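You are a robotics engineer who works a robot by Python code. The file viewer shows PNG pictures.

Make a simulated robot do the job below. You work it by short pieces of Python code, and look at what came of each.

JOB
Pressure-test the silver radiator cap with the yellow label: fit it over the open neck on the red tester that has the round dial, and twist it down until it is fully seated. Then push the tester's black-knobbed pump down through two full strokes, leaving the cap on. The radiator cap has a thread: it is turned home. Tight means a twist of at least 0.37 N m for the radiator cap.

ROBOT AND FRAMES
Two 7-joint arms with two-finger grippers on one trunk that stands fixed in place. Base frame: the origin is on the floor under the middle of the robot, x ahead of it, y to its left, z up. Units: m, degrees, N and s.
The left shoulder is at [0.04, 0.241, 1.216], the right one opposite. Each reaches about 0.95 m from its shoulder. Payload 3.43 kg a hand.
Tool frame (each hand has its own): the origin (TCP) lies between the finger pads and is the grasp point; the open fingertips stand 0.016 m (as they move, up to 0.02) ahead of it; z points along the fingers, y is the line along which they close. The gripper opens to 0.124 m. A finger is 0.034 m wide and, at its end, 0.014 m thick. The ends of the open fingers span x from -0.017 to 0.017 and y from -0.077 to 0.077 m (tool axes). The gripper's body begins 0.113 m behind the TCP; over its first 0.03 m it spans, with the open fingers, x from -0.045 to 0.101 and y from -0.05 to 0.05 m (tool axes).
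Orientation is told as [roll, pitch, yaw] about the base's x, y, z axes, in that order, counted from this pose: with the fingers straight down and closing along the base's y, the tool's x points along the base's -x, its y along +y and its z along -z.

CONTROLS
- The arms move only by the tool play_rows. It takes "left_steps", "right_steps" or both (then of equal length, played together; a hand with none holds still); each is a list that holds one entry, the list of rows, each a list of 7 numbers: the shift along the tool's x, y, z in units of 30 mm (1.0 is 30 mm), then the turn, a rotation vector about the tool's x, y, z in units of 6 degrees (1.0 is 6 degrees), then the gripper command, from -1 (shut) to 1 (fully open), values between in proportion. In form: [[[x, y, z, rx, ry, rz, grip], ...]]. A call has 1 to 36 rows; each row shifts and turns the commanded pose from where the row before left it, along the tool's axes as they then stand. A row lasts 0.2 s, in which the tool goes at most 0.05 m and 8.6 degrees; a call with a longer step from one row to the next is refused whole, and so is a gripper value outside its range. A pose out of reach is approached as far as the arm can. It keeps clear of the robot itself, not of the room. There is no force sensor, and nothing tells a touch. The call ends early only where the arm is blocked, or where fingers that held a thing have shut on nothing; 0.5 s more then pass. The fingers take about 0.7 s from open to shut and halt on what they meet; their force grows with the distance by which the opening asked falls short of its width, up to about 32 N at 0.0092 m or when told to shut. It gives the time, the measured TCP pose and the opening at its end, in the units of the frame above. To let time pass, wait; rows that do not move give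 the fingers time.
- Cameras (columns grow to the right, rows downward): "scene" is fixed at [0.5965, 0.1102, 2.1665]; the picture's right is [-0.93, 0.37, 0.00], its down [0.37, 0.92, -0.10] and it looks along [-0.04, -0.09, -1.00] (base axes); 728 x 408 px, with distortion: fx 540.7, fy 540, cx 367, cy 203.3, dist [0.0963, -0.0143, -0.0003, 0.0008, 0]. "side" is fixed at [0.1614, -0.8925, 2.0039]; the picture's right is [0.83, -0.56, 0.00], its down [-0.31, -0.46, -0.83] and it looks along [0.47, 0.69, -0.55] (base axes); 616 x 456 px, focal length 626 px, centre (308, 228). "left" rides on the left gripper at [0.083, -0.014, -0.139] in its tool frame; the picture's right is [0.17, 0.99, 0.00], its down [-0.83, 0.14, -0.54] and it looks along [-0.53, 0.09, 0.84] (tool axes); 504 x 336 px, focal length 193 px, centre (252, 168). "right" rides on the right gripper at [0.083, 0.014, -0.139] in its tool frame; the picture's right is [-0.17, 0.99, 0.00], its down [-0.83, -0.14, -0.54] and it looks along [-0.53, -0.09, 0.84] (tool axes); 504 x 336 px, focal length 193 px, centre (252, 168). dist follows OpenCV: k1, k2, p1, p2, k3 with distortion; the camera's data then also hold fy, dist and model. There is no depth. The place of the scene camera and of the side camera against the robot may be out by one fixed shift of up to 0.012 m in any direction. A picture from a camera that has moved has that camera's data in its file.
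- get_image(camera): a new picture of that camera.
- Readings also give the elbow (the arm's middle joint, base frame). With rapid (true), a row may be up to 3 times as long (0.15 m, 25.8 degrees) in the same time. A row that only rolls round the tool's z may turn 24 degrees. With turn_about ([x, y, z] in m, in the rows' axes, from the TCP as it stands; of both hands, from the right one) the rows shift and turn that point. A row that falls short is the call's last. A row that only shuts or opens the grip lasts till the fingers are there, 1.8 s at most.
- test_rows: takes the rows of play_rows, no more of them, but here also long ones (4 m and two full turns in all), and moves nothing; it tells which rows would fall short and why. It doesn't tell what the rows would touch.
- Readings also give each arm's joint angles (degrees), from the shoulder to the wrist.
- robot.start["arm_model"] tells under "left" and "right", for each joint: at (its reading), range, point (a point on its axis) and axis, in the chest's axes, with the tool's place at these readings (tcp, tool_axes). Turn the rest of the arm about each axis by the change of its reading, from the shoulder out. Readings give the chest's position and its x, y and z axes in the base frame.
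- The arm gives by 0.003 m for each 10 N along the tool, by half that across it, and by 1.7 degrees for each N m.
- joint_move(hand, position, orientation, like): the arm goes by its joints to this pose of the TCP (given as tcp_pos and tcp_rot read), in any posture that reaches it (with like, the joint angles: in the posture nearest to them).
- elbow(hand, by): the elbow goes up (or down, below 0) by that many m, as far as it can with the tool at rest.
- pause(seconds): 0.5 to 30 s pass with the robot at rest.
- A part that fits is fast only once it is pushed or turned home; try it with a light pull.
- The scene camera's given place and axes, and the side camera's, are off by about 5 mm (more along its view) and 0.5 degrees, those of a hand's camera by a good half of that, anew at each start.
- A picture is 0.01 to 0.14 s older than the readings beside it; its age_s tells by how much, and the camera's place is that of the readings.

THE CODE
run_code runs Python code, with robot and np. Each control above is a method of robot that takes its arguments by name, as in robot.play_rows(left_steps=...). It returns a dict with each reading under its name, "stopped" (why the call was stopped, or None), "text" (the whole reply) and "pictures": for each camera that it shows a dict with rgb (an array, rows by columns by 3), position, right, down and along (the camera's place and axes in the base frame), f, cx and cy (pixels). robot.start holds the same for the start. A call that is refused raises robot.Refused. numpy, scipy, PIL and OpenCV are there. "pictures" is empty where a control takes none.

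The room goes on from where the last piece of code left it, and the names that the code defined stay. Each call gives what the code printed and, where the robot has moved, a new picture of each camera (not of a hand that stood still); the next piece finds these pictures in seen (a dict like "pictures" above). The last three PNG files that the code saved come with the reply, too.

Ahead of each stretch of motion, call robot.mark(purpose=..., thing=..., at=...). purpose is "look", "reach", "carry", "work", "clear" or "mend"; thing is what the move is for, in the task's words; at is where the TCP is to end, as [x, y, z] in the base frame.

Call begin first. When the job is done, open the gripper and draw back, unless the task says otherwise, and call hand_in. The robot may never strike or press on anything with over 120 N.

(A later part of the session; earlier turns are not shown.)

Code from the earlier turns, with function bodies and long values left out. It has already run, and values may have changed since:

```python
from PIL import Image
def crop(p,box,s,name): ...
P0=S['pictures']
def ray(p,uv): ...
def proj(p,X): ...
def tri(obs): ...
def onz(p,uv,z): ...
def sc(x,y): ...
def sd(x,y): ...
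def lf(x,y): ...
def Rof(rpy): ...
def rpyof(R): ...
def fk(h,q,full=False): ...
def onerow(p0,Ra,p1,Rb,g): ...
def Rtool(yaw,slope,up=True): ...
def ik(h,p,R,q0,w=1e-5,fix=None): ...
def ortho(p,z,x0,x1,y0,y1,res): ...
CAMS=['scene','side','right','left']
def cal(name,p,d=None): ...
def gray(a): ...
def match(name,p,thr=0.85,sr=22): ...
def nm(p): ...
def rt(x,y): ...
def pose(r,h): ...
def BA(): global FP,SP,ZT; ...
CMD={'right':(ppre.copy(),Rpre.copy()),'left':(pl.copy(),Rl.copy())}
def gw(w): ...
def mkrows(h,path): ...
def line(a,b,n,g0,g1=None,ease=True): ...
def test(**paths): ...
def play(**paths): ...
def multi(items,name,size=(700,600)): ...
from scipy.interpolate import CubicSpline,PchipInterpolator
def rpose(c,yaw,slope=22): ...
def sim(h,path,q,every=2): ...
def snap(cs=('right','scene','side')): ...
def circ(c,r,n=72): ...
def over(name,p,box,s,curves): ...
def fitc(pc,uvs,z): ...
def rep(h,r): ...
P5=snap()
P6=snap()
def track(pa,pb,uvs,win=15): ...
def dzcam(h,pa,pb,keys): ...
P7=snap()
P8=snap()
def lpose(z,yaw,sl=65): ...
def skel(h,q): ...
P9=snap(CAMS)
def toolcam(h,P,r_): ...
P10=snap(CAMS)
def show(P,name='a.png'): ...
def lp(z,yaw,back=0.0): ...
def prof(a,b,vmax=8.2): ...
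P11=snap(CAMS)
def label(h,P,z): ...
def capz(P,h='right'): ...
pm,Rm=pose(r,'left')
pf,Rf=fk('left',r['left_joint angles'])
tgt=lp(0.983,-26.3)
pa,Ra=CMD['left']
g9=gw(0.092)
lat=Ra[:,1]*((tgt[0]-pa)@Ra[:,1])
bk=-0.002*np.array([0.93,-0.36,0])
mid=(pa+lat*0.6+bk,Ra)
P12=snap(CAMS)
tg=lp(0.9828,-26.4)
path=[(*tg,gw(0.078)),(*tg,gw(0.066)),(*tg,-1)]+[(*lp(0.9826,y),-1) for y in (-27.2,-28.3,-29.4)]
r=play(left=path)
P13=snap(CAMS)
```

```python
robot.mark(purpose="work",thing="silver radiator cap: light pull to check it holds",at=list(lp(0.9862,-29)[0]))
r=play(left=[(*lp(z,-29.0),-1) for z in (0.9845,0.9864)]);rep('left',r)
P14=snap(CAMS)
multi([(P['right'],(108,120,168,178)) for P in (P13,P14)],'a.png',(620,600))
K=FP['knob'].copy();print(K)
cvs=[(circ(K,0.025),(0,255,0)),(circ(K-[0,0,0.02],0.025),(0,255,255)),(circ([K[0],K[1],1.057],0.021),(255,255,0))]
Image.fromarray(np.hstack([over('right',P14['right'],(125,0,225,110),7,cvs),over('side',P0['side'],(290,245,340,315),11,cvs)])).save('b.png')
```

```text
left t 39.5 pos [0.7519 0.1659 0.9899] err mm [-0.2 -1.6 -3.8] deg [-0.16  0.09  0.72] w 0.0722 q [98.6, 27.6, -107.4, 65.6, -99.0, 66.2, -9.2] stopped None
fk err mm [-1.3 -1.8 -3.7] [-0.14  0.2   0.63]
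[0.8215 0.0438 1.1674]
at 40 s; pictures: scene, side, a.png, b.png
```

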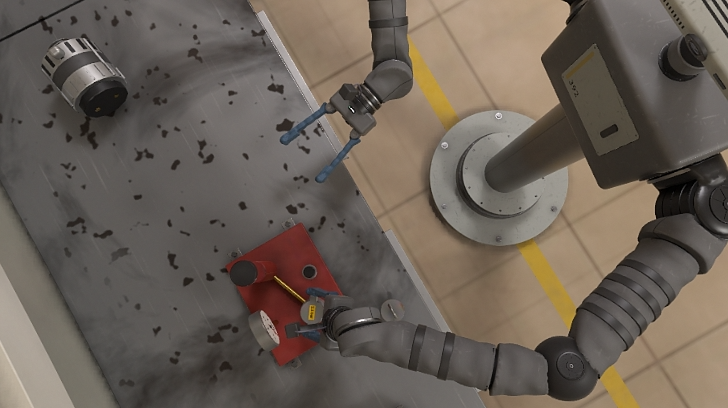

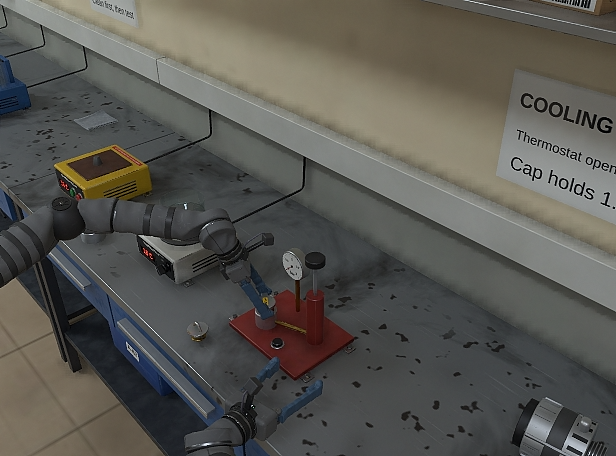

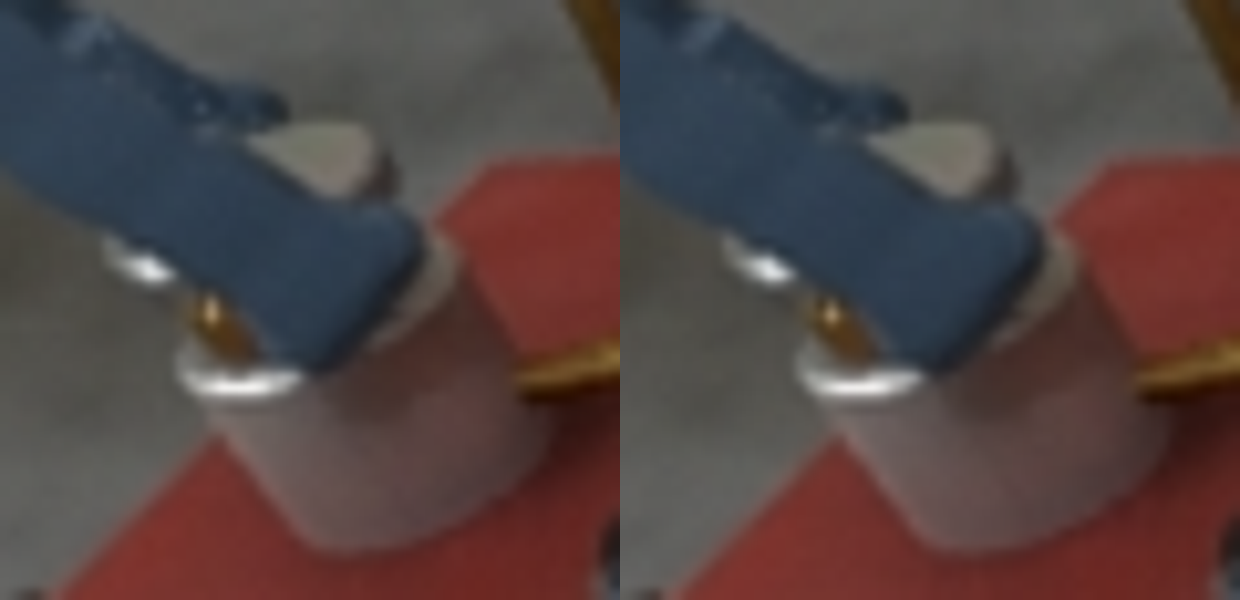

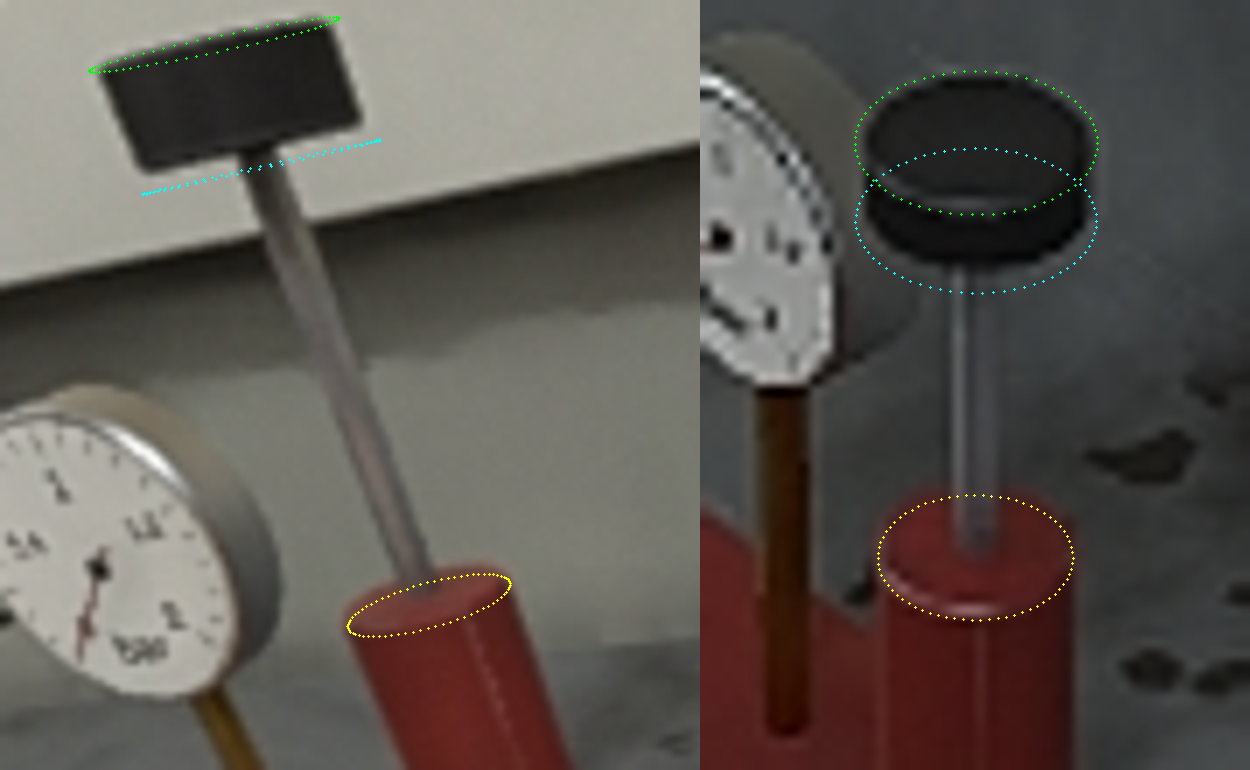

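```python
rl=lp(0.9835,-28.3)
robot.mark(purpose="clear",thing="silver radiator cap",at=list(rl[0]))
r=play(left=[(*rl,gw(0.076)),(*rl,gw(0.09))])
print(r['left_width']);assert r['left_width']>0.085
Rp=Rtool(-15,50);KX=np.array([K[0]+0.003,K[1]-0.0005,0])
spl=PchipInterpolator([0,3,6,9,12,14],np.array([[*rl[0],-28.3,65],[0.746,0.167,1.04,-26,63],[0.748,0.145,1.14,-22,58],[0.775,0.095,1.208,-18,53],[0.816,0.052,1.212,-15.5,50.5],[KX[0],KX[1],1.200,-15,50]]))
path=[(spl(t)[:3],Rtool(*spl(t)[3:]),float(np.interp(t,[3,9],[gw(0.09),-1]))) for t in range(1,15)]
t_=test(left=path+[(KX+[0,0,z],Rp,-1) for z in (1.16,1.12,1.09)]);print(t_);assert t_.startswith('every')
robot.mark(purpose="reach",thing="black pump knob of the tester",at=[KX[0],KX[1],1.2])
r=play(left=path);rep('left',r)
P15=snap(CAMS)
multi([(P['right'],(108,120,168,178)) for P in (P9,P15)],'a.png',(620,600))
multi([(P15['scene'],(215,240,295,310)),(P15['side'],(270,220,350,290))],'b.png')
```

```text
left t 40.7 pos [0.7524 0.1689 0.9906] err mm [ 0.3  1.4 -0.2] deg [-0.14 -0.26 -0.4 ] w 0.0895 q [98.4, 28.0, -107.2, 65.8, -99.0, 65.7, -9.7] stopped None
0.0895
every row is in reach
left t 43.9 pos [0.8238 0.0441 1.2007] err mm [-0.7  0.8  0.7] deg [-0.17  0.25 -0.39] w 0.0 q [109.7, 6.7, -102.4, 42.9, -103.6, 70.9, 3.5] stopped None
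fk err mm [-1.2  1.1  0.4] [-0.15  0.12 -0.38]
at 44 s; pictures: scene, left, side, a.png, b.png
```

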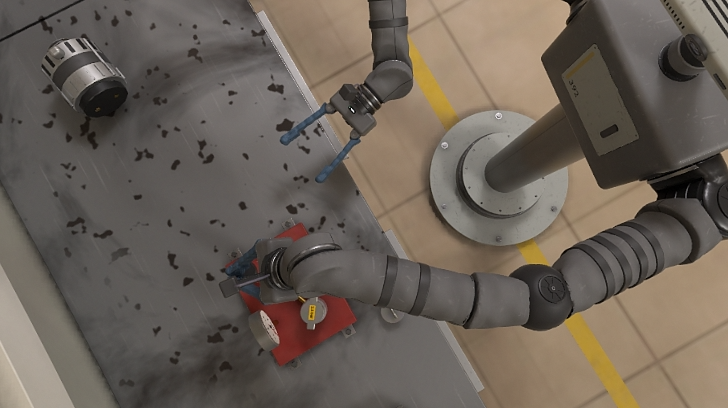

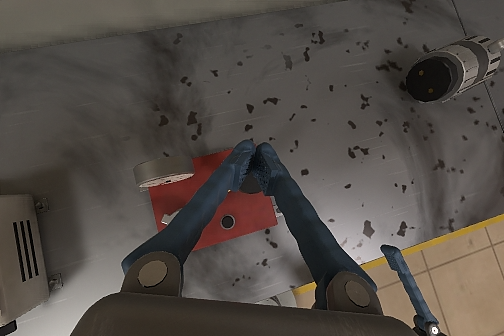

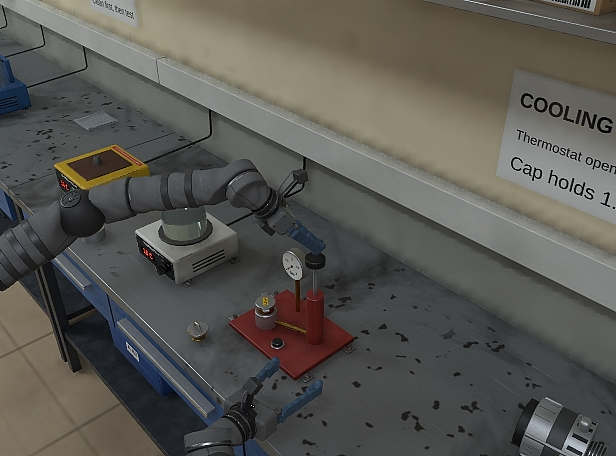

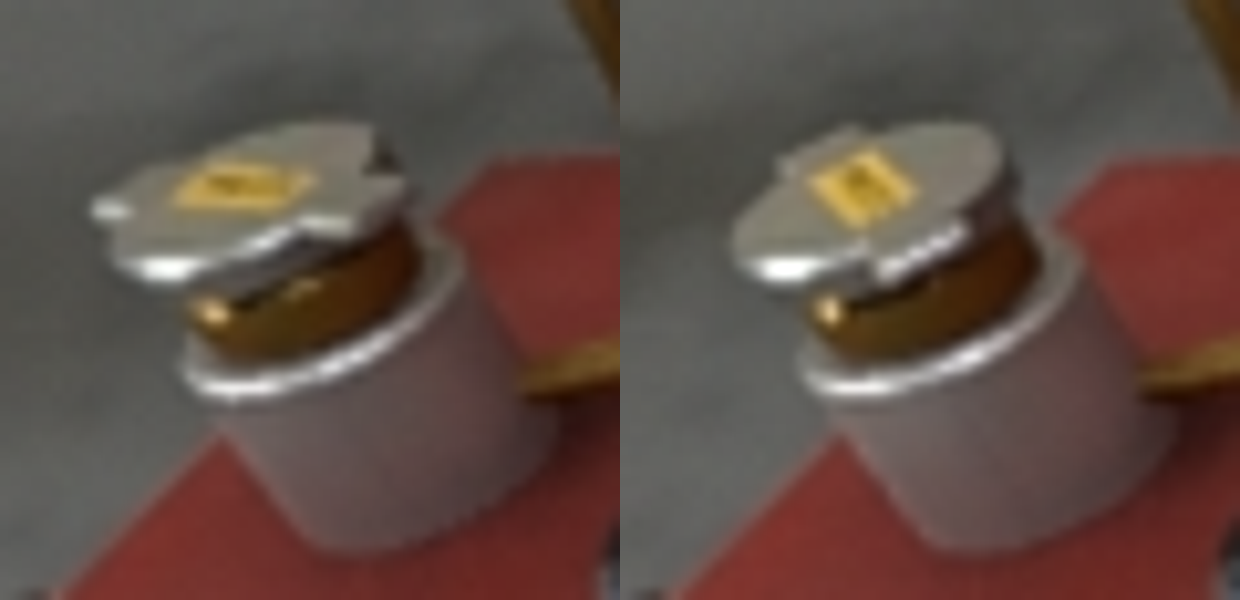

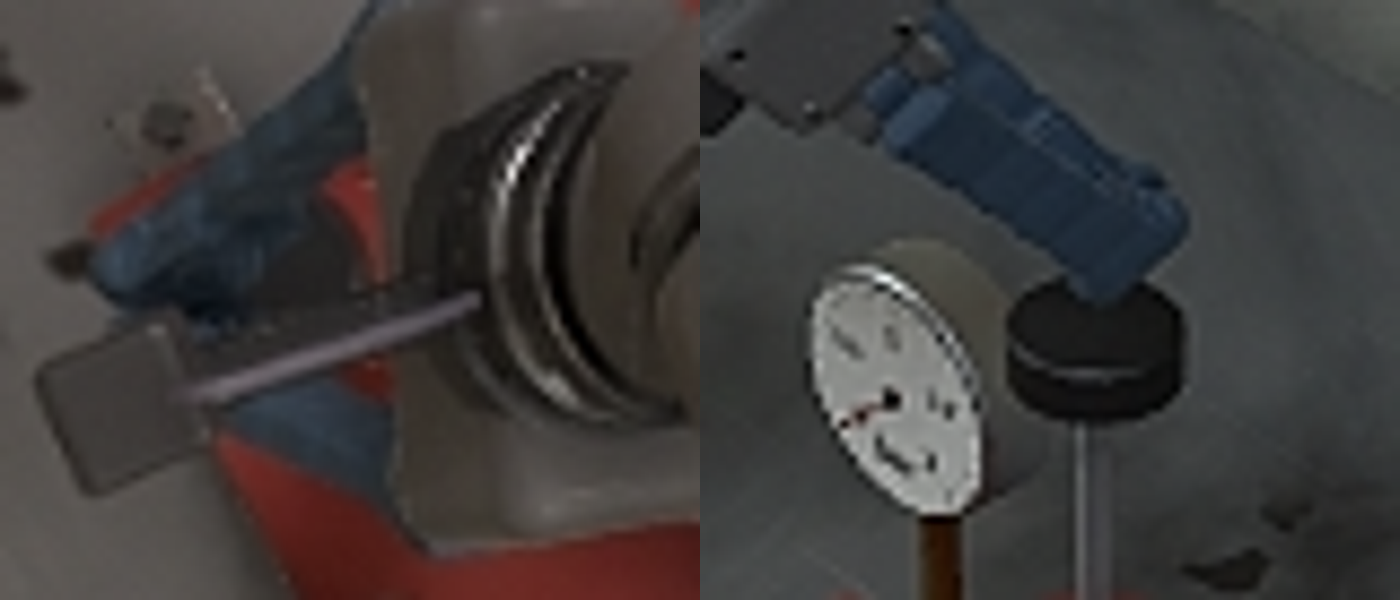

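```python
robot.mark(purpose="work",thing="black-knobbed pump: first full stroke",at=[KX[0],KX[1],1.11])
def zt(r):return (r['left_tcp_pos'][2]+fk('left',r['left_joint angles'])[0][2])/2
def vz(zs):return [(KX+[0,0,z],Rp,-1) for z in zs]
r=play(left=vz([1.195,1.187,1.177,1.166,1.156,1.148]))
z=1.148;za=zt(r);print(z,za)
while z>1.092 and za-z<0.011:
    r=play(left=vz([z-0.005,z-0.010]));z-=0.010;zn=zt(r);print(round(z,4),round(zn,4),'lag',round(zn-z,4))
    moved=za-zn;za=zn
    if moved<0.0065 or r['stopped']:break
P16=snap(CAMS)
multi([(P16['right'],(115,0,235,120)),(P16['side'],(270,240,340,310))],'a.png',(700,700))
```

```text
left t 45.8 pos [0.8243 0.0451 1.1535] err mm [-0.2  1.8  5.5] deg [-0.18 -0.37 -0.36] w 0.0 q [106.6, 9.2, -103.4, 49.0, -106.4, 65.9, 10.2] stopped None
1.148 1.153573871822416
left t 46.5 pos [0.8239 0.044  1.1449] err mm [-0.6  0.7  6.9] deg [-0.25 -0.35 -0.33] w 0.0 q [105.9, 9.6, -103.6, 49.9, -106.9, 65.0, 11.3] stopped None
1.138 1.1443 lag 0.0063
left t 47.4 pos [0.8246 0.0448 1.1352] err mm [0.1 1.5 7.2] deg [-0.18 -0.37 -0.36] w 0.0 q [105.3, 9.9, -103.8, 50.7, -107.4, 64.1, 12.3] stopped None
1.128 1.1352 lag 0.0072
left t 48.2 pos [0.8234 0.0454 1.1275] err mm [-1.1  2.1  9.5] deg [-0.25 -0.35 -0.33] w 0.0 q [104.7, 10.2, -103.9, 51.4, -108.0, 63.3, 13.3] stopped None
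1.118 1.1274 lag 0.0094
left t 49.1 pos [0.8232 0.0455 1.1273] err mm [-1.3  2.2 19.3] deg [-0.29 -1.06 -0.4 ] w 0.0 q [104.6, 10.5, -104.0, 52.1, -108.6, 62.6, 14.3] stopped None
1.108 1.1267 lag 0.0187
at 49 s; pictures: scene, left, side, a.png
```

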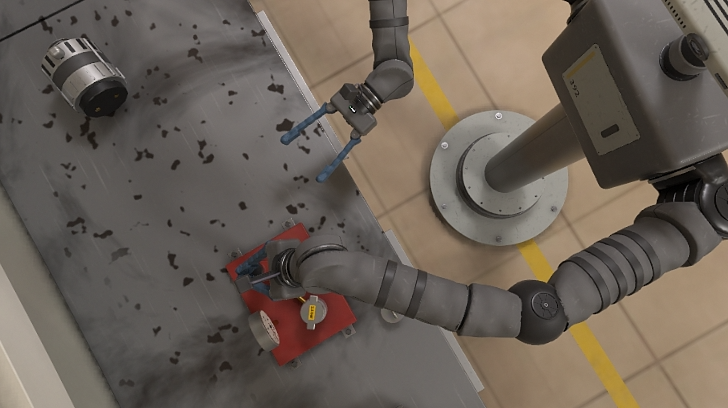

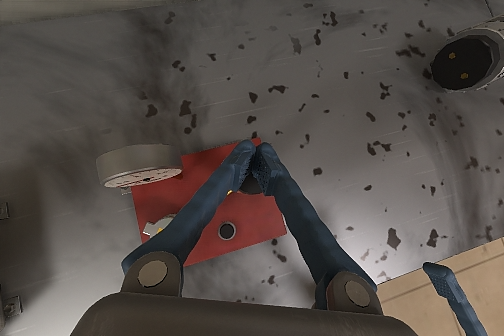

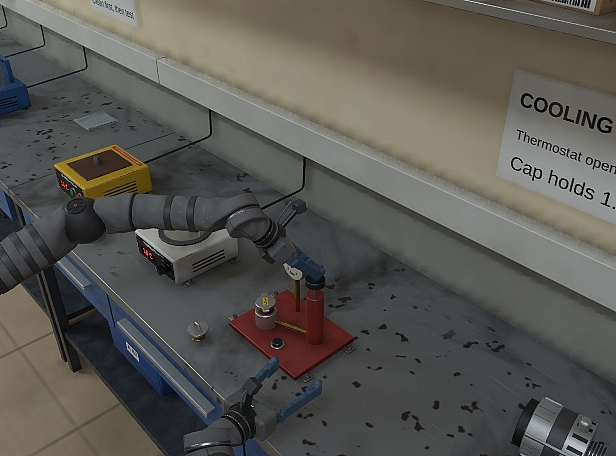

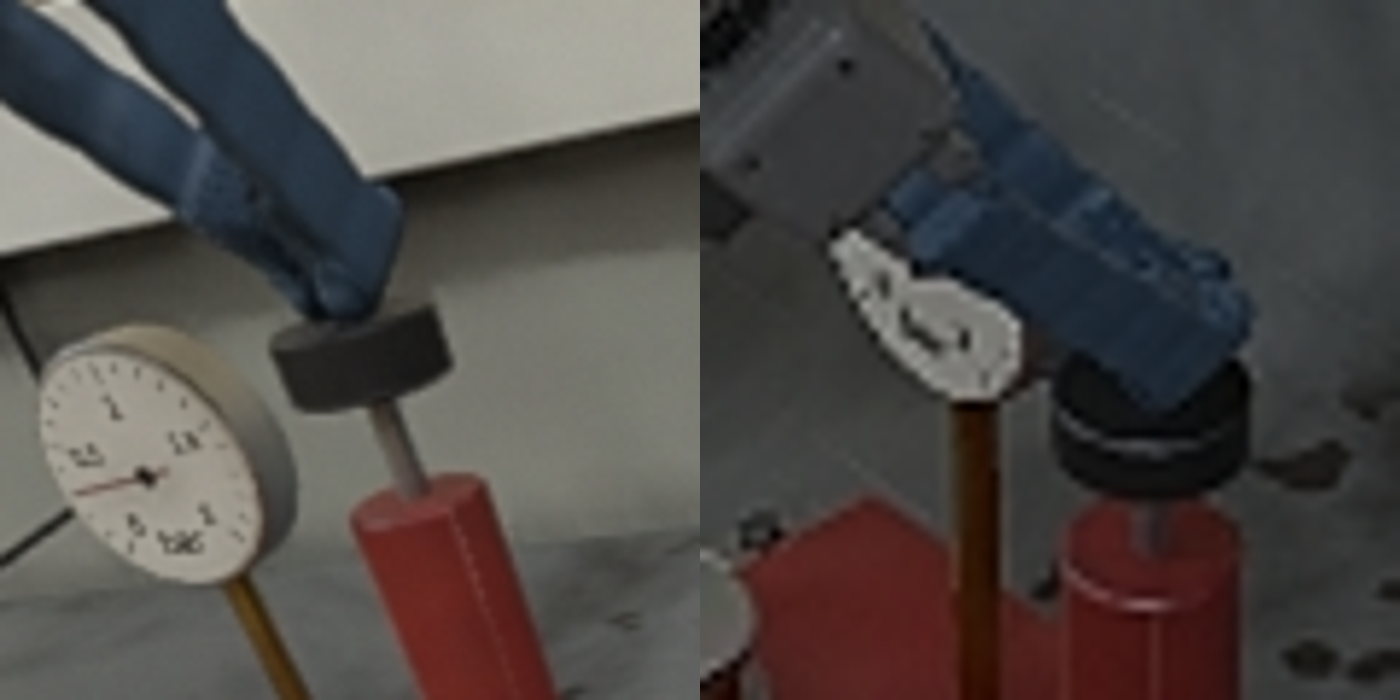

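```python
robot.mark(purpose="work",thing="black-knobbed pump: let it rise",at=[KX[0],KX[1],1.193])
r=play(left=vz([1.116,1.130,1.147,1.164,1.178,1.188,1.193]))
P17=snap(CAMS)
multi([(P14['right'],(115,0,235,120)),(P17['right'],(115,0,235,120))],'a.png',(700,700))
```

```text
left t 50.9 pos [0.8227 0.0449 1.1927] err mm [-1.8  1.6 -0.3] deg [-0.12  0.14 -0.23] w 0.0 q [109.2, 7.2, -102.4, 44.2, -104.2, 70.2, 4.7] stopped None
at 51 s; pictures: scene, left, side, a.png
```

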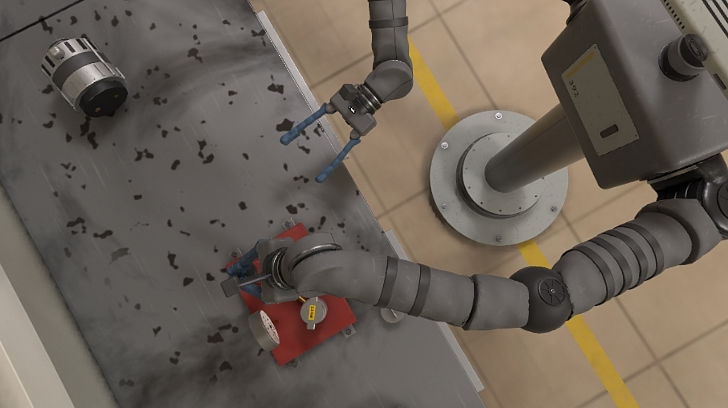

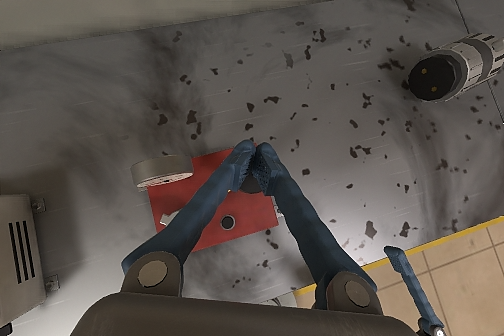

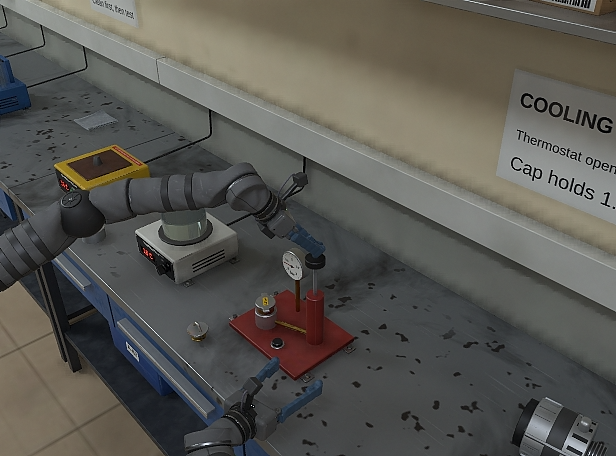

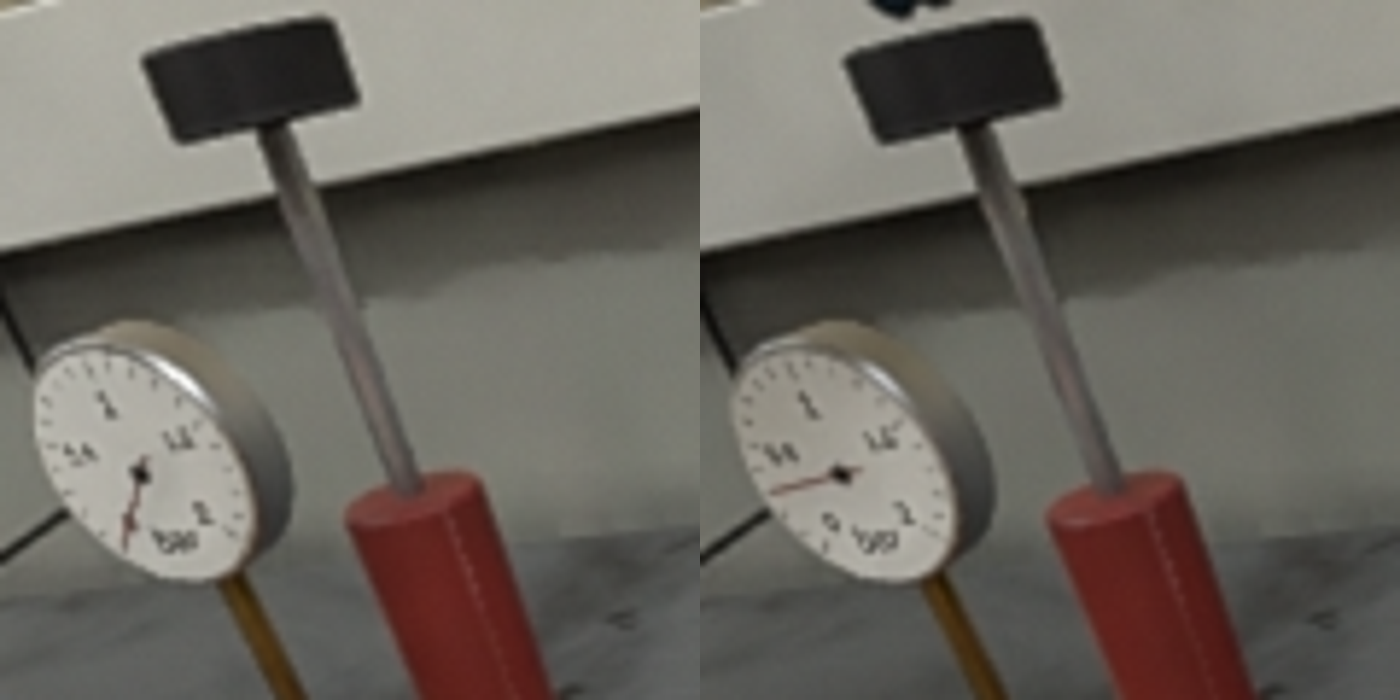

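```python
robot.mark(purpose="work",thing="black-knobbed pump: second full stroke",at=[KX[0],KX[1],1.127])
r=play(left=vz([1.189,1.182,1.172,1.161,1.150,1.139,1.129,1.121,1.116,1.113]))
print(zt(r))
P18=snap(CAMS)
multi([(P16['right'],(115,0,235,120)),(P18['right'],(115,0,235,120))],'a.png',(700,700))
```

```text
left t 53.3 pos [0.8228 0.0447 1.1277] err mm [-1.7  1.4 14.7] deg [-0.28 -0.75 -0.26] w 0.0 q [104.6, 10.4, -103.8, 52.0, -108.5, 63.1, 14.0] stopped None
1.126946168942835
at 53 s; pictures: scene, left, side, a.png
```

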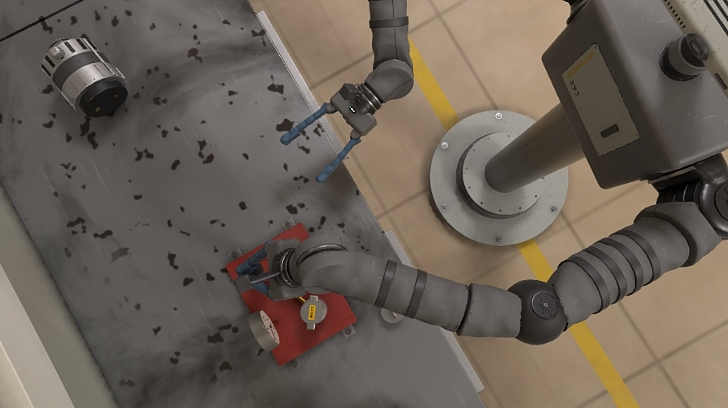

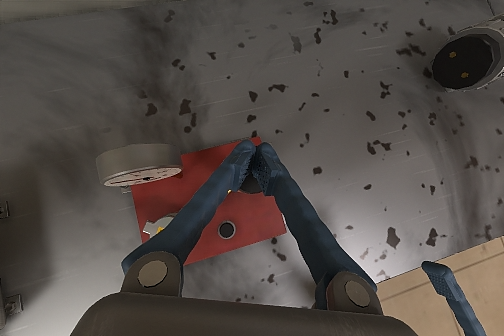

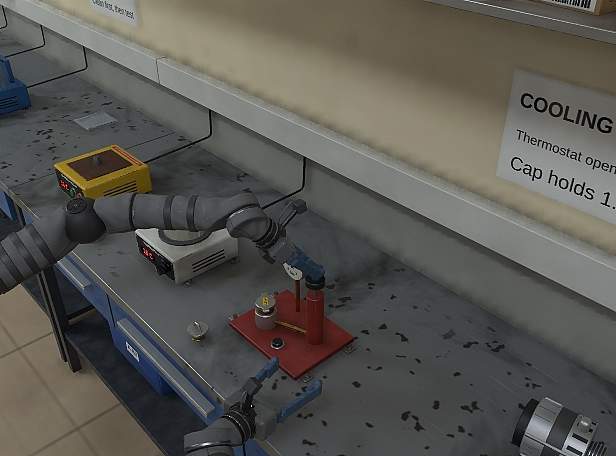

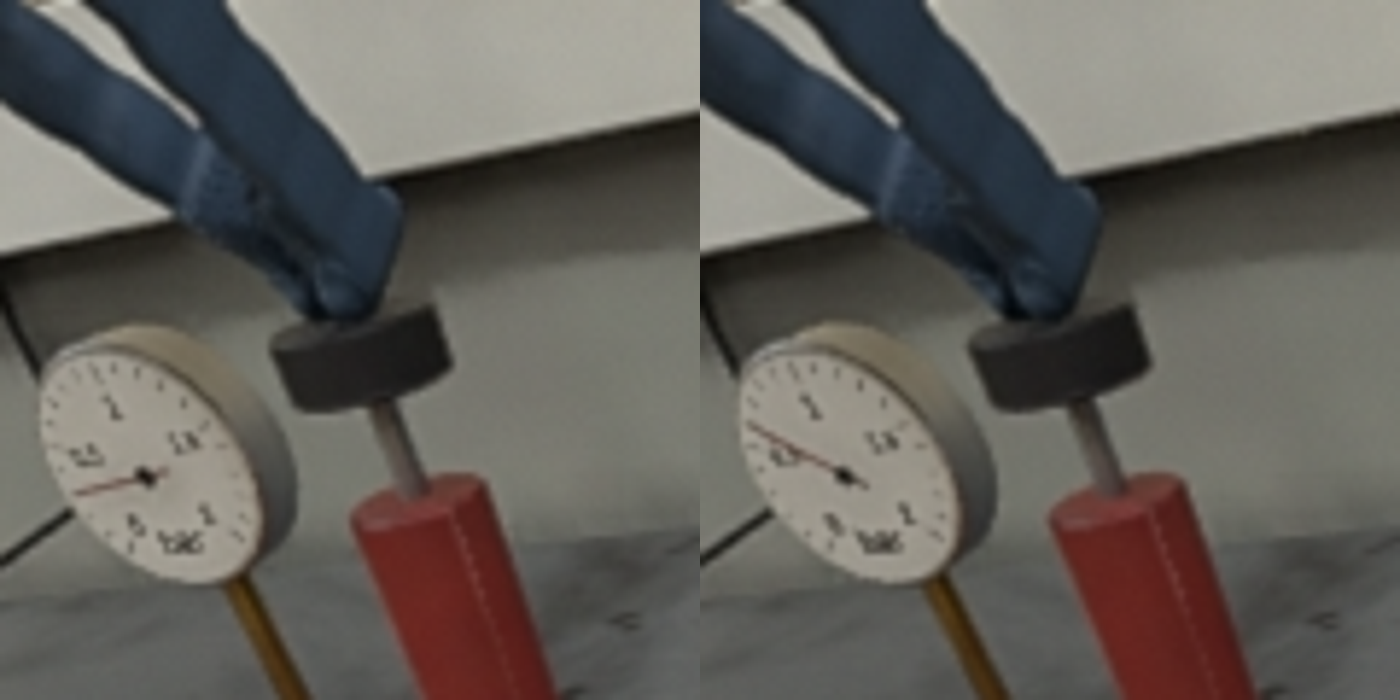

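```python
spl=PchipInterpolator([0,2,5,8],np.array([[KX[0],KX[1],1.197],[0.808,0.05,1.23],[0.735,0.105,1.26],[0.69,0.145,1.265]]))
path=vz([1.120,1.133,1.149,1.165,1.181,1.197])+[(spl(t),Rp,float(np.interp(t,[1,6],[-1,1]))) for t in range(1,9)]
t_=test(left=path);print(t_);assert t_.startswith('every')
robot.mark(purpose="clear",thing="black-knobbed pump",at=[0.69,0.145,1.265])
r=play(left=path)
P19=snap(CAMS)
print(label('scene',P19,0.986),label('left',P19,0.986))
multi([(P19['right'],(85,0,265,180)),(P19['side'],(225,240,355,370))],'a.png',(700,700))
```

```text
every row is in reach
left t 56.5 pos [0.6895 0.1459 1.2652] err mm [-0.5  0.9  0.2] deg [ 0.   0.  -0.3] w 0.1242 q [125.5, 34.1, -105.4, 86.3, -107.1, 76.6, 17.3] stopped None
(np.float64(-27.5), array([0.7547, 0.1657])) (np.float64(-26.6), array([0.7554, 0.1648]))
at 57 s; pictures: scene, left, side, a.png
```

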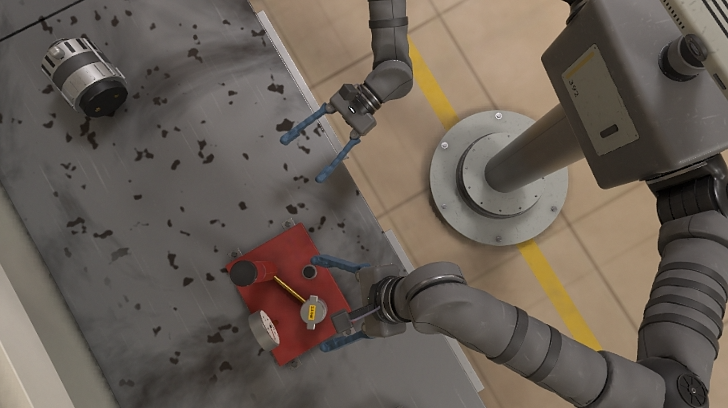

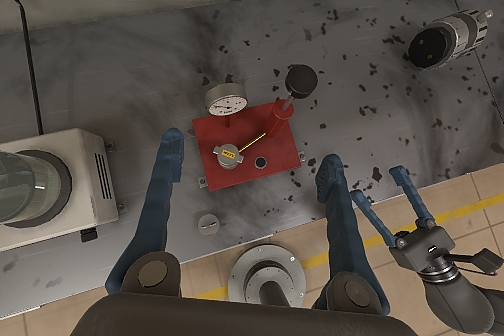

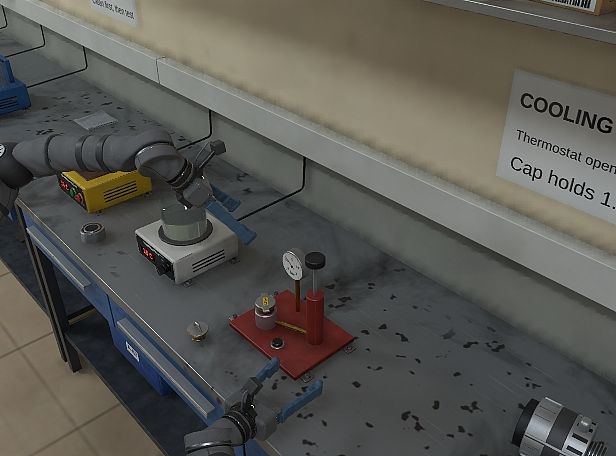

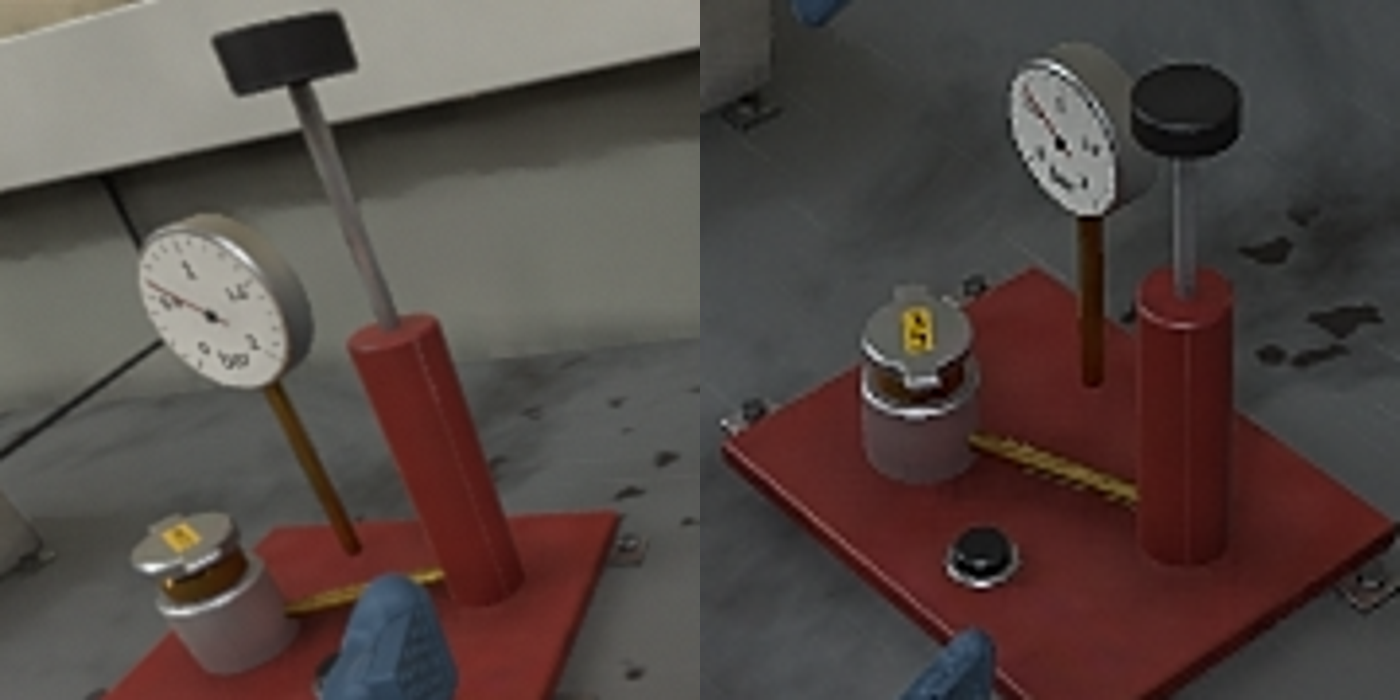

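Request:
hand_in()

```text
Handed in.
```

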